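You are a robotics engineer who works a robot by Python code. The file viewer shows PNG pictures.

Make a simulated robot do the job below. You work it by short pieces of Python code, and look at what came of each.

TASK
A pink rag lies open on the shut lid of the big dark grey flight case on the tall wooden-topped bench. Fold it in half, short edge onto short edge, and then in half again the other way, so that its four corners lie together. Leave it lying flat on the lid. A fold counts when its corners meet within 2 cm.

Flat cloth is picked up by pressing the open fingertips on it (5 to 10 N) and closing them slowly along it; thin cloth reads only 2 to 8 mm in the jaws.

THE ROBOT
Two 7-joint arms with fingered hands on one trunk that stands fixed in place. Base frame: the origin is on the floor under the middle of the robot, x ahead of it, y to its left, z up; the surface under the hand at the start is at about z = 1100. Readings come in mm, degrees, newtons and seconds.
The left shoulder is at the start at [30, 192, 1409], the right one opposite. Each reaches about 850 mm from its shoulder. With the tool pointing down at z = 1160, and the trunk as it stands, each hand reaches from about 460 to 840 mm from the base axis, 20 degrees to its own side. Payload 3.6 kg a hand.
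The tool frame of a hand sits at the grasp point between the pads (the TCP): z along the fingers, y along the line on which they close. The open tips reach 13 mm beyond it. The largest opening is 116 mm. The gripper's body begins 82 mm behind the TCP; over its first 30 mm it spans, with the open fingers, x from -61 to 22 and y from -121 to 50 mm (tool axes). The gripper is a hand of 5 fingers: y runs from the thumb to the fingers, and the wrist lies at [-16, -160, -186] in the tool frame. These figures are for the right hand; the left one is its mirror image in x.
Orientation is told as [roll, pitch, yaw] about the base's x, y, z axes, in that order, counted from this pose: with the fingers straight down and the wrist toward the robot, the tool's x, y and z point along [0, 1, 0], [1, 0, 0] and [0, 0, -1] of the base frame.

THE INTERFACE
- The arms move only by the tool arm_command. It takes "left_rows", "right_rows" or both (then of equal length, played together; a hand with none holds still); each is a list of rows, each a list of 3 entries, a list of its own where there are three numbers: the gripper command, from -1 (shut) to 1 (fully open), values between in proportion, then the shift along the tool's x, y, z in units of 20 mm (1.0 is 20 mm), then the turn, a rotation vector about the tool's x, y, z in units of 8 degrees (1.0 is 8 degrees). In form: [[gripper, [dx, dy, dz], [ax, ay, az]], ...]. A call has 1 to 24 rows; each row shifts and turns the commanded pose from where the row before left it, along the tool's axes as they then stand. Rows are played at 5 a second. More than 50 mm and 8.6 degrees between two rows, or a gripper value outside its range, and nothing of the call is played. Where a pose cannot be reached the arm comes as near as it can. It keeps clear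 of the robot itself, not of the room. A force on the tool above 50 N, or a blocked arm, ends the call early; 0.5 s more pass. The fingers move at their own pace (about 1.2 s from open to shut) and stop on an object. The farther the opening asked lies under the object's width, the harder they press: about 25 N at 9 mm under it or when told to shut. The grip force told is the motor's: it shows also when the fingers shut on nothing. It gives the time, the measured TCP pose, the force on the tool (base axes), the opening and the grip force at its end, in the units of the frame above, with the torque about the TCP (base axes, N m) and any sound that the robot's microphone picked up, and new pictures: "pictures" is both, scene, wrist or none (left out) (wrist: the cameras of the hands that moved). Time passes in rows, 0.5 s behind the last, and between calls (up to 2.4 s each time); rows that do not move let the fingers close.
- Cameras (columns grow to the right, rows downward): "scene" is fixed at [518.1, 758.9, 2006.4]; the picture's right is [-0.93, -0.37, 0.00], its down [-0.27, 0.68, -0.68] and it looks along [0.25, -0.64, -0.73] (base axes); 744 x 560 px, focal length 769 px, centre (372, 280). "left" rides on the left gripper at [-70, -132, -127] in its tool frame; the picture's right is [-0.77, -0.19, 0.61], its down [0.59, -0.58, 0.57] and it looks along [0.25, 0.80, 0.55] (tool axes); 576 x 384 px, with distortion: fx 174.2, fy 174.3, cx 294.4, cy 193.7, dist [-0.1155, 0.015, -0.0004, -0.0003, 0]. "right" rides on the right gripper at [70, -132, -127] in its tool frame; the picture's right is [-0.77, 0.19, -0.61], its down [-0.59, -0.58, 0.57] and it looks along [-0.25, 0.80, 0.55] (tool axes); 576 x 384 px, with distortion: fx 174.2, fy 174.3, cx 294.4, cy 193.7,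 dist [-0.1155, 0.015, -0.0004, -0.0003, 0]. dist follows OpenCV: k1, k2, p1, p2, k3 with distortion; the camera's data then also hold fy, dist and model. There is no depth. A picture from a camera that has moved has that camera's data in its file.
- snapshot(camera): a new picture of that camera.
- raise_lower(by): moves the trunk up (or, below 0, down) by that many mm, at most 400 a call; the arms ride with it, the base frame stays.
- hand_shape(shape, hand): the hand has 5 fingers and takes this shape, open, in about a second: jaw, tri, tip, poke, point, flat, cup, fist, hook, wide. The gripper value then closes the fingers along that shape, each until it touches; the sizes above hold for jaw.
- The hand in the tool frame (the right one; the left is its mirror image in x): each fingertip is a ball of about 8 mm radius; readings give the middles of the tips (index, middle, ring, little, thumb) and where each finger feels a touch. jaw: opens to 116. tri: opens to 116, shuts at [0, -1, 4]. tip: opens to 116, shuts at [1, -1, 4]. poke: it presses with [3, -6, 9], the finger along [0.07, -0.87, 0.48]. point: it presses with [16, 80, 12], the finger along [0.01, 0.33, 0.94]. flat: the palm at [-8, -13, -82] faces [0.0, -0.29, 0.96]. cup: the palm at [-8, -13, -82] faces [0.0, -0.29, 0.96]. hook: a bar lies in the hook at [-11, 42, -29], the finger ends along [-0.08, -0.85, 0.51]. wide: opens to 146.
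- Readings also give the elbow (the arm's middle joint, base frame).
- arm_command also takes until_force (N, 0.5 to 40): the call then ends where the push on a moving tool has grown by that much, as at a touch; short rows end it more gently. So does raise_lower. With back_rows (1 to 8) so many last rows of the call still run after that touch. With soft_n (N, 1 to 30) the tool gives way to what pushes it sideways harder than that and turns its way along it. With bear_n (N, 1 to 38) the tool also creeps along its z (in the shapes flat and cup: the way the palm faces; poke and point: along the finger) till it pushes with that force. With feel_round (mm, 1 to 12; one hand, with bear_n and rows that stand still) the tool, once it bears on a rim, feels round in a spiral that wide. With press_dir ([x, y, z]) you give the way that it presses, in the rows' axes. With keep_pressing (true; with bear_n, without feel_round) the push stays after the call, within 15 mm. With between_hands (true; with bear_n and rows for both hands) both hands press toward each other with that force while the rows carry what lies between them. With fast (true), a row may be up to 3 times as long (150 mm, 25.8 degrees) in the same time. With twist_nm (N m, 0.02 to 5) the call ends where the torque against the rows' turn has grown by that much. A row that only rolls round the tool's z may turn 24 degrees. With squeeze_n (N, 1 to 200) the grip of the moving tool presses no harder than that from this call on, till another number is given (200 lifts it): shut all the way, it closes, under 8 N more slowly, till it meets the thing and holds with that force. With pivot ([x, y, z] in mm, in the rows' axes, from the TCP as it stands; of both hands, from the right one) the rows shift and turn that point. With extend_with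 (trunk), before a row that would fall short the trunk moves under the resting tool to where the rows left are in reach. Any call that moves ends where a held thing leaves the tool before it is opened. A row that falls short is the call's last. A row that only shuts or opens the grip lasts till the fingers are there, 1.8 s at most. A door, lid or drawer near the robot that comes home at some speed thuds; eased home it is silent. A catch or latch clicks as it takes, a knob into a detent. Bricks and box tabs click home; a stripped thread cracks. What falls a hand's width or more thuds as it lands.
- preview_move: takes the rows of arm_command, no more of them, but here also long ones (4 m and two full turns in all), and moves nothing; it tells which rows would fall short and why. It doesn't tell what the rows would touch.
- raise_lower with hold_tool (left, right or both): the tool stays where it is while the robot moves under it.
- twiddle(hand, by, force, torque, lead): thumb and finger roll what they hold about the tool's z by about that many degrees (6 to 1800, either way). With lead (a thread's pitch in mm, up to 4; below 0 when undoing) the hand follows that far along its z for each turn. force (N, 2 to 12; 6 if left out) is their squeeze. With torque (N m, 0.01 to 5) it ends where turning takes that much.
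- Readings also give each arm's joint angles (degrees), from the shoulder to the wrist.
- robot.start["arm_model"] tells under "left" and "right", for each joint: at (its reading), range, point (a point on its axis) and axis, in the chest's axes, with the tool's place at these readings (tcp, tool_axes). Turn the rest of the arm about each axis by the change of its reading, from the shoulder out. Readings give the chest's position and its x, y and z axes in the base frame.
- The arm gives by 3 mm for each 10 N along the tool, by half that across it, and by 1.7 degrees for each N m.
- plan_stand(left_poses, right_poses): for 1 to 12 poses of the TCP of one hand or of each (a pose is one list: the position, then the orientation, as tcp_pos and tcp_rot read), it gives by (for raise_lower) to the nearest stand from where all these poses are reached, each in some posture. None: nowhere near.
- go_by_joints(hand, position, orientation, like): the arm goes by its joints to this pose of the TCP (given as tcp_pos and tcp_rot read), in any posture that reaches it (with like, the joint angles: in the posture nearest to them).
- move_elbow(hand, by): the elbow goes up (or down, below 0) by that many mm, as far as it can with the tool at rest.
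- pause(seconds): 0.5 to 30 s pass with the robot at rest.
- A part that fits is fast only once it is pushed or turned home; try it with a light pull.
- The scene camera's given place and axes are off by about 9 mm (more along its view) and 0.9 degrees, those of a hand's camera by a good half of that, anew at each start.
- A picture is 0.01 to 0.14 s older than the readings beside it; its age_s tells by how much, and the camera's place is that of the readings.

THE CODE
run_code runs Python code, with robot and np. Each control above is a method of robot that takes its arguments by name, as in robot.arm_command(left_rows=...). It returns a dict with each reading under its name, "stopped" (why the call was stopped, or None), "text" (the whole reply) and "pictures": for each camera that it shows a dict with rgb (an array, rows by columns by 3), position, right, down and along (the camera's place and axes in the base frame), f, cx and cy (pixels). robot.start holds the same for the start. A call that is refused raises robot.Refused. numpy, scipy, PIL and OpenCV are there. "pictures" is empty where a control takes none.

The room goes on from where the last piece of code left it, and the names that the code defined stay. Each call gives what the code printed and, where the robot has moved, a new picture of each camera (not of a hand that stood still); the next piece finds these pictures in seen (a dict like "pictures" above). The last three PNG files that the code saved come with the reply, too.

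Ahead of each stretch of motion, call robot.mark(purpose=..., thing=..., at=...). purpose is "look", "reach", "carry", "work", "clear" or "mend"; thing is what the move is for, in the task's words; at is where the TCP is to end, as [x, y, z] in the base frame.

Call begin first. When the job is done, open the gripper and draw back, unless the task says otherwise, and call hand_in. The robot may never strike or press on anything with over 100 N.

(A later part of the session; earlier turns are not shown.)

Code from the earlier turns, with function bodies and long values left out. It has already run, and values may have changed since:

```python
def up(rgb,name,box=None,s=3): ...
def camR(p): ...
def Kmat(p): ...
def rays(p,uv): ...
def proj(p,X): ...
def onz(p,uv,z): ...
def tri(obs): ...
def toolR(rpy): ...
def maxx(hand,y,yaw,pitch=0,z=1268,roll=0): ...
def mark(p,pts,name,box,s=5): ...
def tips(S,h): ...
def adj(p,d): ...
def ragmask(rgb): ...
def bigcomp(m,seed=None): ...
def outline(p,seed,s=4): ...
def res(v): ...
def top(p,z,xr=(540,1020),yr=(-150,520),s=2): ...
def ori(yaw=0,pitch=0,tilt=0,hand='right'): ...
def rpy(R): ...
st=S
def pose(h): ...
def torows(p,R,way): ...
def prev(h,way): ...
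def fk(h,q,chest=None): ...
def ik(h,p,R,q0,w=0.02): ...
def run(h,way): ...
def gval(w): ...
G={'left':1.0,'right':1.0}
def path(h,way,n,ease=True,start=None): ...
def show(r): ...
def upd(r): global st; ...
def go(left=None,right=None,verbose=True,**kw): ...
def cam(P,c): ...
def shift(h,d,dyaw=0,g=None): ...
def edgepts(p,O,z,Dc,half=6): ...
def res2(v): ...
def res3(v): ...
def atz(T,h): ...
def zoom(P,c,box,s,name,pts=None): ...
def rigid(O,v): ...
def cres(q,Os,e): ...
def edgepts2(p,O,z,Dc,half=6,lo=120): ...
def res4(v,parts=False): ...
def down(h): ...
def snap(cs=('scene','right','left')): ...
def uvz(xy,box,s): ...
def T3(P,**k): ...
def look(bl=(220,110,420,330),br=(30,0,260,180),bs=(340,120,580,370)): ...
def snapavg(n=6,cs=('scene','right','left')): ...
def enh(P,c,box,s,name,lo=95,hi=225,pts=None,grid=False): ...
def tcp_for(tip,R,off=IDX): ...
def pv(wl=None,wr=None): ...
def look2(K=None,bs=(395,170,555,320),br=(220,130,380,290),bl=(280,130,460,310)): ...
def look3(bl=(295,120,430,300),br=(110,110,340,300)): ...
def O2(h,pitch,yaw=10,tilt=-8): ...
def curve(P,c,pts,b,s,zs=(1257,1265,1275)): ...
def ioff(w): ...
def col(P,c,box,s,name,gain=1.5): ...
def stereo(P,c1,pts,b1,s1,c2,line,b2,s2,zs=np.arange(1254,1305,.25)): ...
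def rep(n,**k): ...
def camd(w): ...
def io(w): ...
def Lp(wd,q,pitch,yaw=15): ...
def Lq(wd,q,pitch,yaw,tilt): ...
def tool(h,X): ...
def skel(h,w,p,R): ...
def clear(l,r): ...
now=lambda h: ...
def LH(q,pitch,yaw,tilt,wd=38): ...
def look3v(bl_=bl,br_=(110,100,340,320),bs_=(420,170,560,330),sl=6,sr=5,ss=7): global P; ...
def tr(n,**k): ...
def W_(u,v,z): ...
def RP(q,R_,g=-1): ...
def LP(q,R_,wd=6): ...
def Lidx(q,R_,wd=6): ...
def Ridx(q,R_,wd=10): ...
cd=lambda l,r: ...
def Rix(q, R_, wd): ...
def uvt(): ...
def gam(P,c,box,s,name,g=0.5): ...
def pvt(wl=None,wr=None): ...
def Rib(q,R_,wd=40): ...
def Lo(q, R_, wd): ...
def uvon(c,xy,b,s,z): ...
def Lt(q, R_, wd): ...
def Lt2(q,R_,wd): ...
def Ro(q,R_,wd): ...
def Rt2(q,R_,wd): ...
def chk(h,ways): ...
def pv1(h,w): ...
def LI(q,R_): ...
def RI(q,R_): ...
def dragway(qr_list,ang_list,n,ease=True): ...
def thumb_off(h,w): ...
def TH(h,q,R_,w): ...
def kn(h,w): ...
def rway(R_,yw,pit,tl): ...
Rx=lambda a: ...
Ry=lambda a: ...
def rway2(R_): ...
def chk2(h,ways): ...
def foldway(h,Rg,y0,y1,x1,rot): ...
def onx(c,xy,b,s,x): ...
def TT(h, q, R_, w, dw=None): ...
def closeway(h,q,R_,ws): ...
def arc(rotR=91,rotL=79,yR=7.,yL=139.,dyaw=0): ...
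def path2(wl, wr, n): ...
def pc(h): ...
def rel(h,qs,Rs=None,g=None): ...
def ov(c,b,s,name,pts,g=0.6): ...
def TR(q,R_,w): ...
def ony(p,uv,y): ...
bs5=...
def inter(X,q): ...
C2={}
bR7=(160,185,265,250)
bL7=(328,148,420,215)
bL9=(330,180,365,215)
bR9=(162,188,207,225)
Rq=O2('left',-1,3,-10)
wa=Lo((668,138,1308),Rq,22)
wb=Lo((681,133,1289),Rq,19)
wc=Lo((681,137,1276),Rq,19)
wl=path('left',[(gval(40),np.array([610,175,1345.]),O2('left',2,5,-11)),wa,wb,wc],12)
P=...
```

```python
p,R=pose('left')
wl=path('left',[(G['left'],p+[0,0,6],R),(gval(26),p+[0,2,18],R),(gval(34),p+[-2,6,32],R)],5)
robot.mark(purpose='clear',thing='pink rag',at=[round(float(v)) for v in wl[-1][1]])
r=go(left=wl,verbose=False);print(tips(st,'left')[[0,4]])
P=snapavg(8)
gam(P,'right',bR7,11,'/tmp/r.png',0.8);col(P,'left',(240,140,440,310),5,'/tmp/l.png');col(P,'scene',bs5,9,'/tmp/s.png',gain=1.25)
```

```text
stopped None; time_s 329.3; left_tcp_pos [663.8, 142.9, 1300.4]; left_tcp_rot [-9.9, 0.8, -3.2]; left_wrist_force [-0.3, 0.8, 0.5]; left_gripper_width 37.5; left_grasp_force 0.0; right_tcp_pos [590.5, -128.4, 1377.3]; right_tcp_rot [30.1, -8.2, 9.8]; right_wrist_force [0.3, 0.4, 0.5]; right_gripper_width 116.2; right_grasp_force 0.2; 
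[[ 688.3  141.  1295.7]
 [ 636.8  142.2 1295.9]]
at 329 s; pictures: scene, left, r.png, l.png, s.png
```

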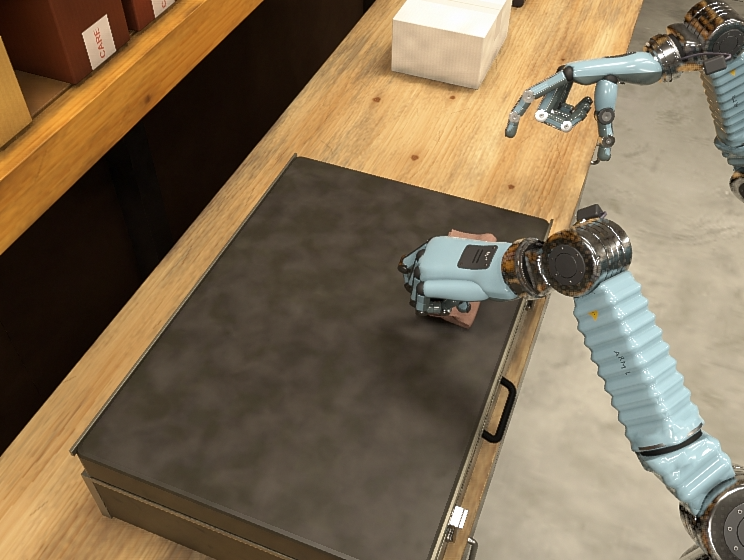

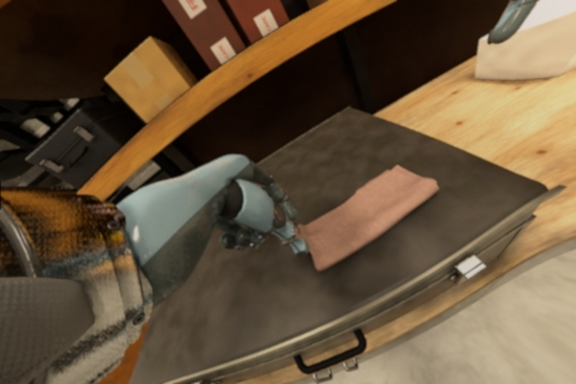

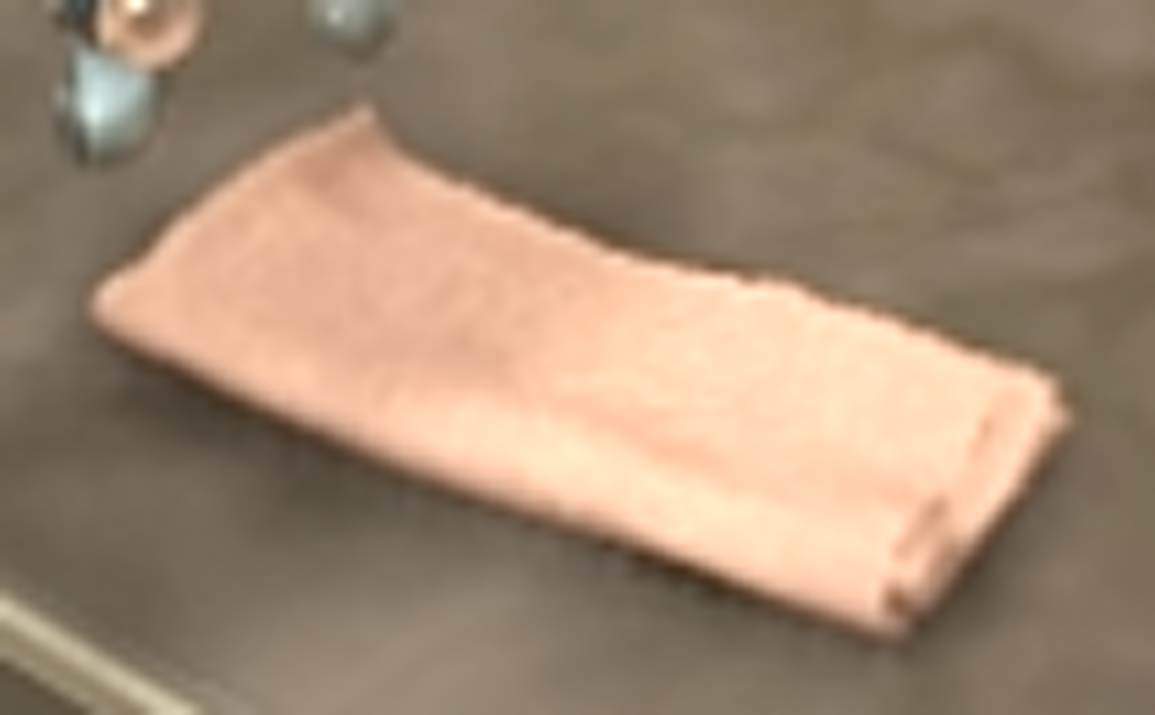

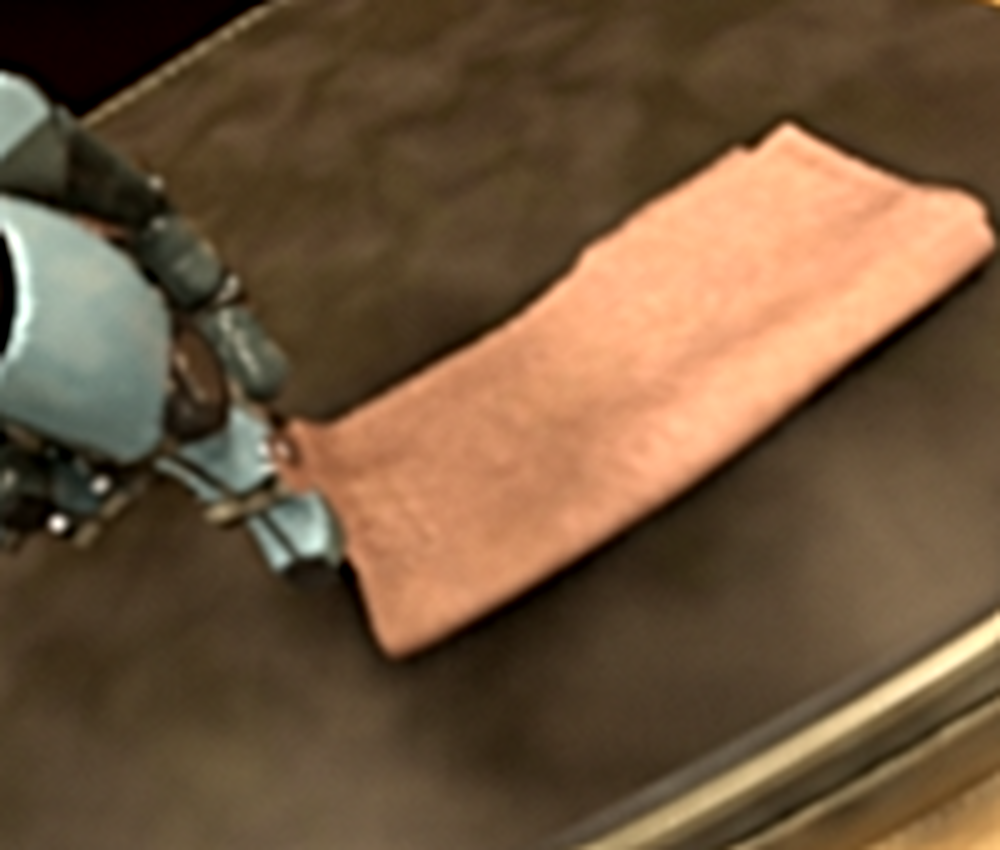

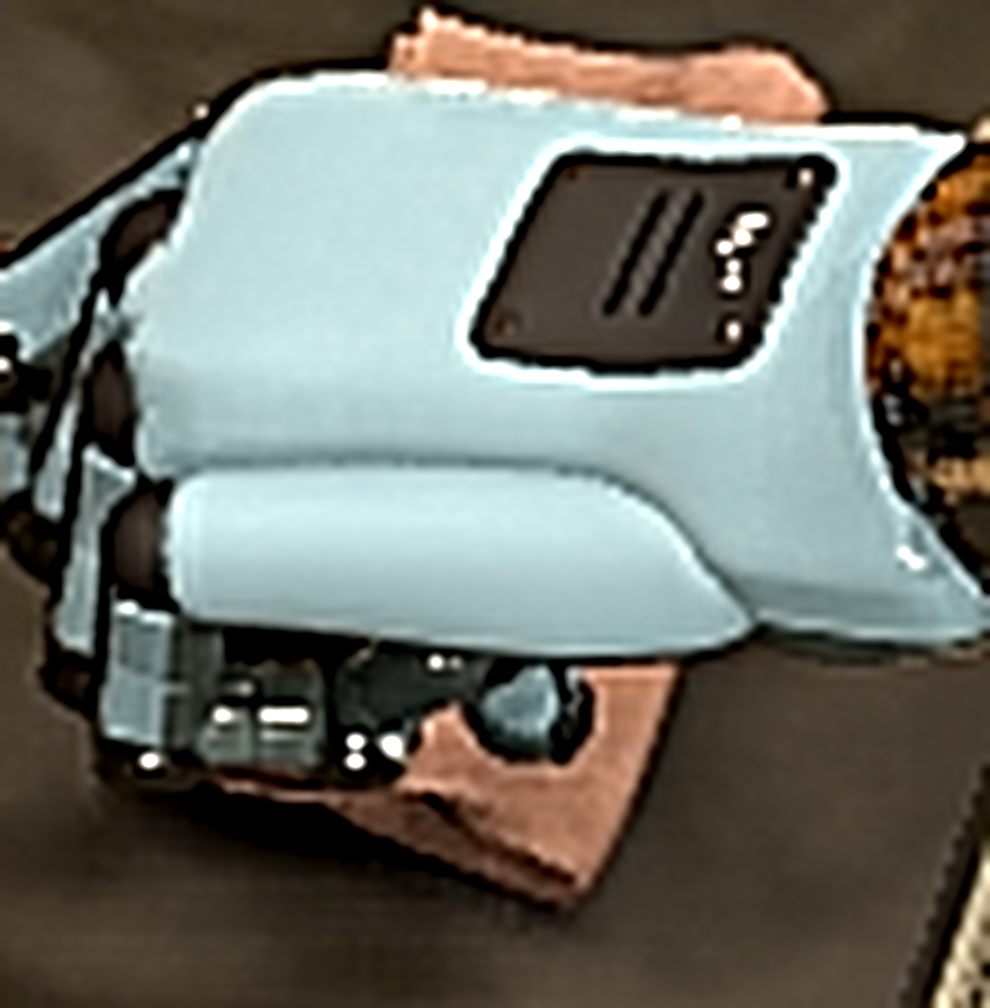

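```python
p,R=pose('left')
wl=path('left',[(gval(60),p+[-25,25,35],R),(1.0,(530,270,1375),O2('left',4,6,-11))],9)
if pv(wl,None):
    robot.mark(purpose='clear',thing='pink rag',at=[530,270,1375])
    r=go(left=wl,verbose=False)
    P=snapavg(12)
    col(P,'scene',bs5,9,'/tmp/s.png',gain=1.25);gam(P,'right',bR7,11,'/tmp/r.png',0.8)
    b9=(435,226,465,256);enh(P,'scene',b9,32,'/tmp/t.png',lo=110,hi=225,pts=[C2['A'],C2['B'],C2['I'],(697.5,-7.5,1263.5)])
```

```text
['every row is in reach']
stopped None; time_s 331.6; left_tcp_pos [531.2, 271.2, 1376.5]; left_tcp_rot [-11.0, -4.0, -6.1]; left_wrist_force [-0.4, 0.0, -0.7]; left_gripper_width 107.3; left_grasp_force 0.0; right_tcp_pos [590.3, -128.1, 1377.5]; right_tcp_rot [30.1, -8.2, 9.8]; right_wrist_force [-1.0, 0.5, 0.6]; right_gripper_width 116.2; right_grasp_force 0.0;
at 332 s; pictures: scene, left, s.png, r.png, t.png
```

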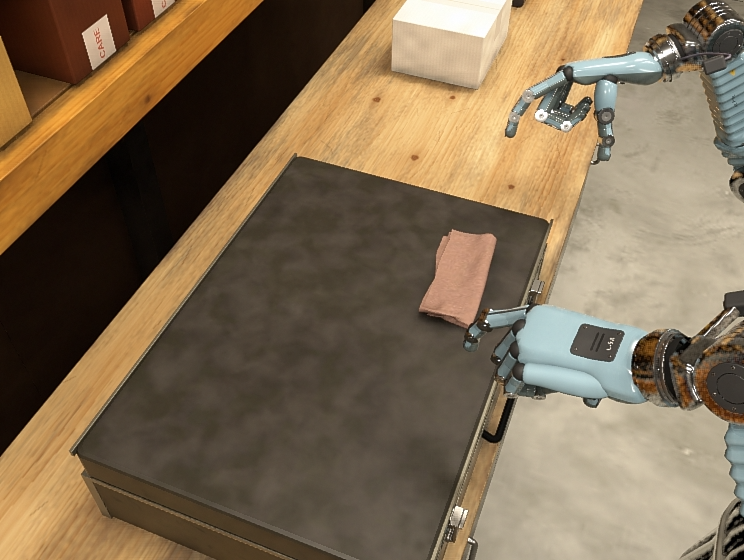

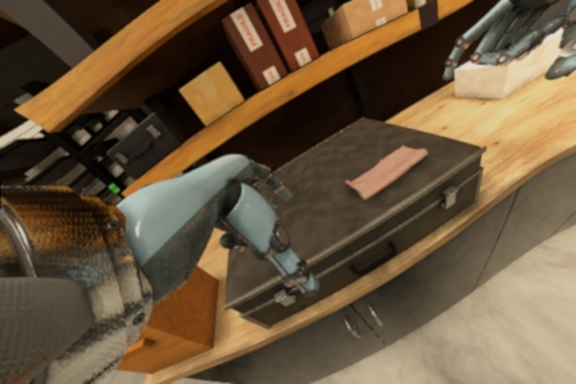

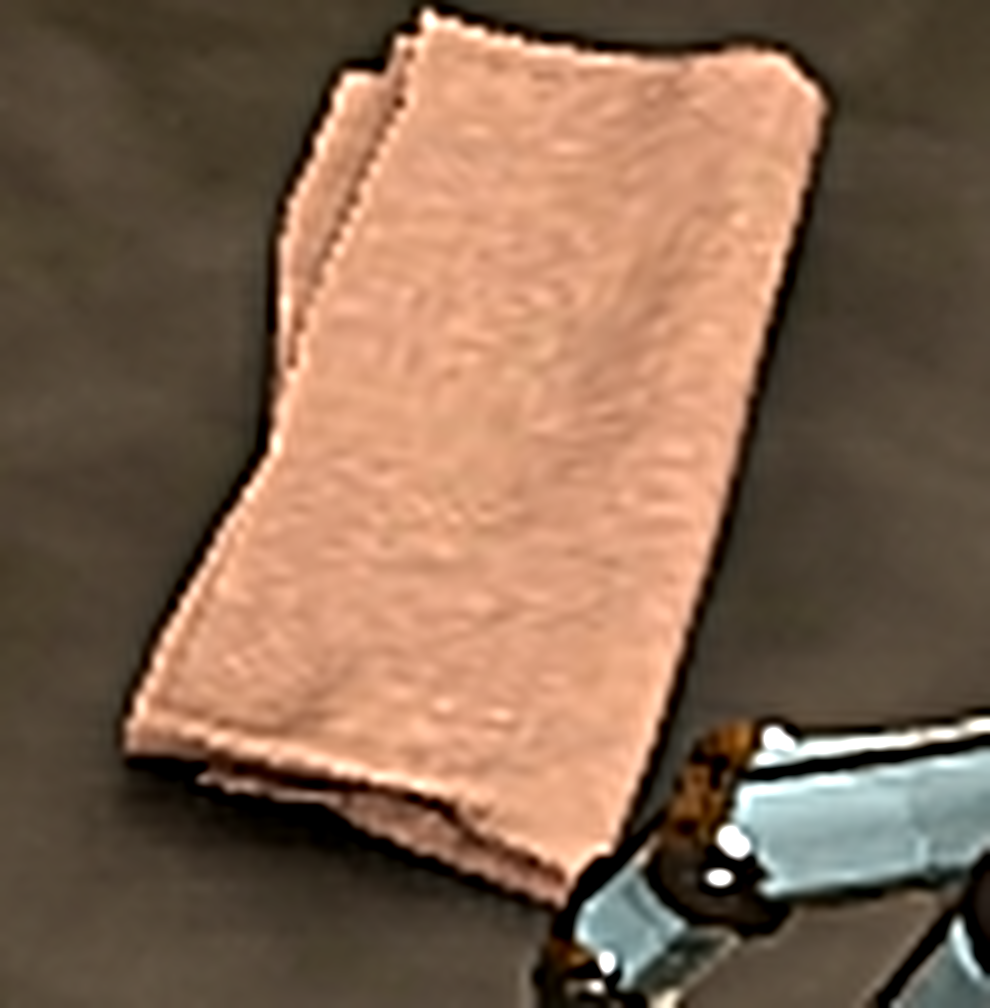

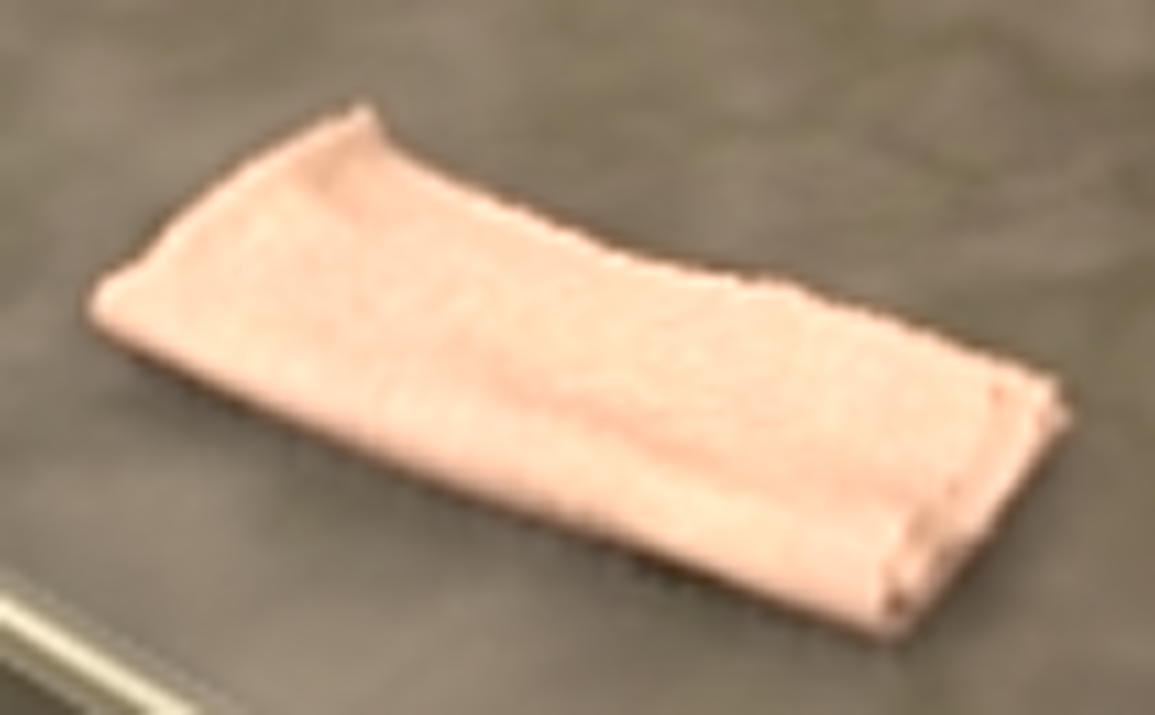

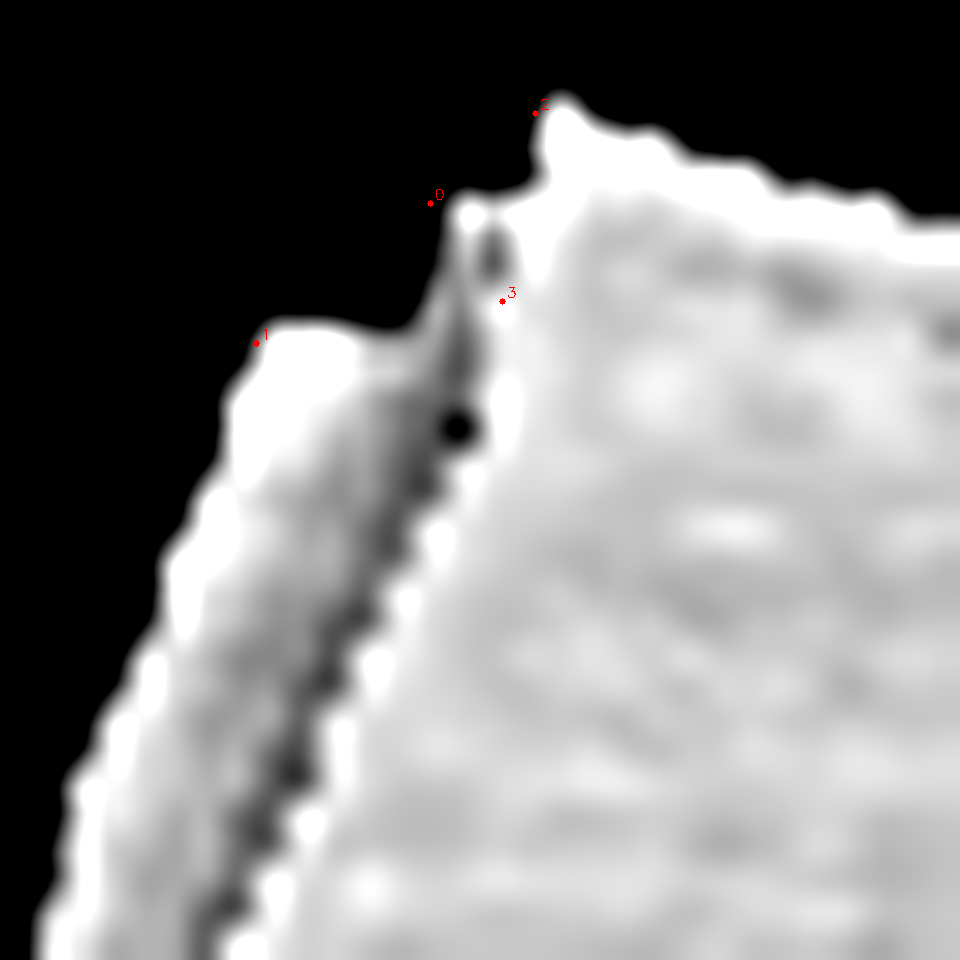

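Request:
hand_in()

```text
Handed in.
```

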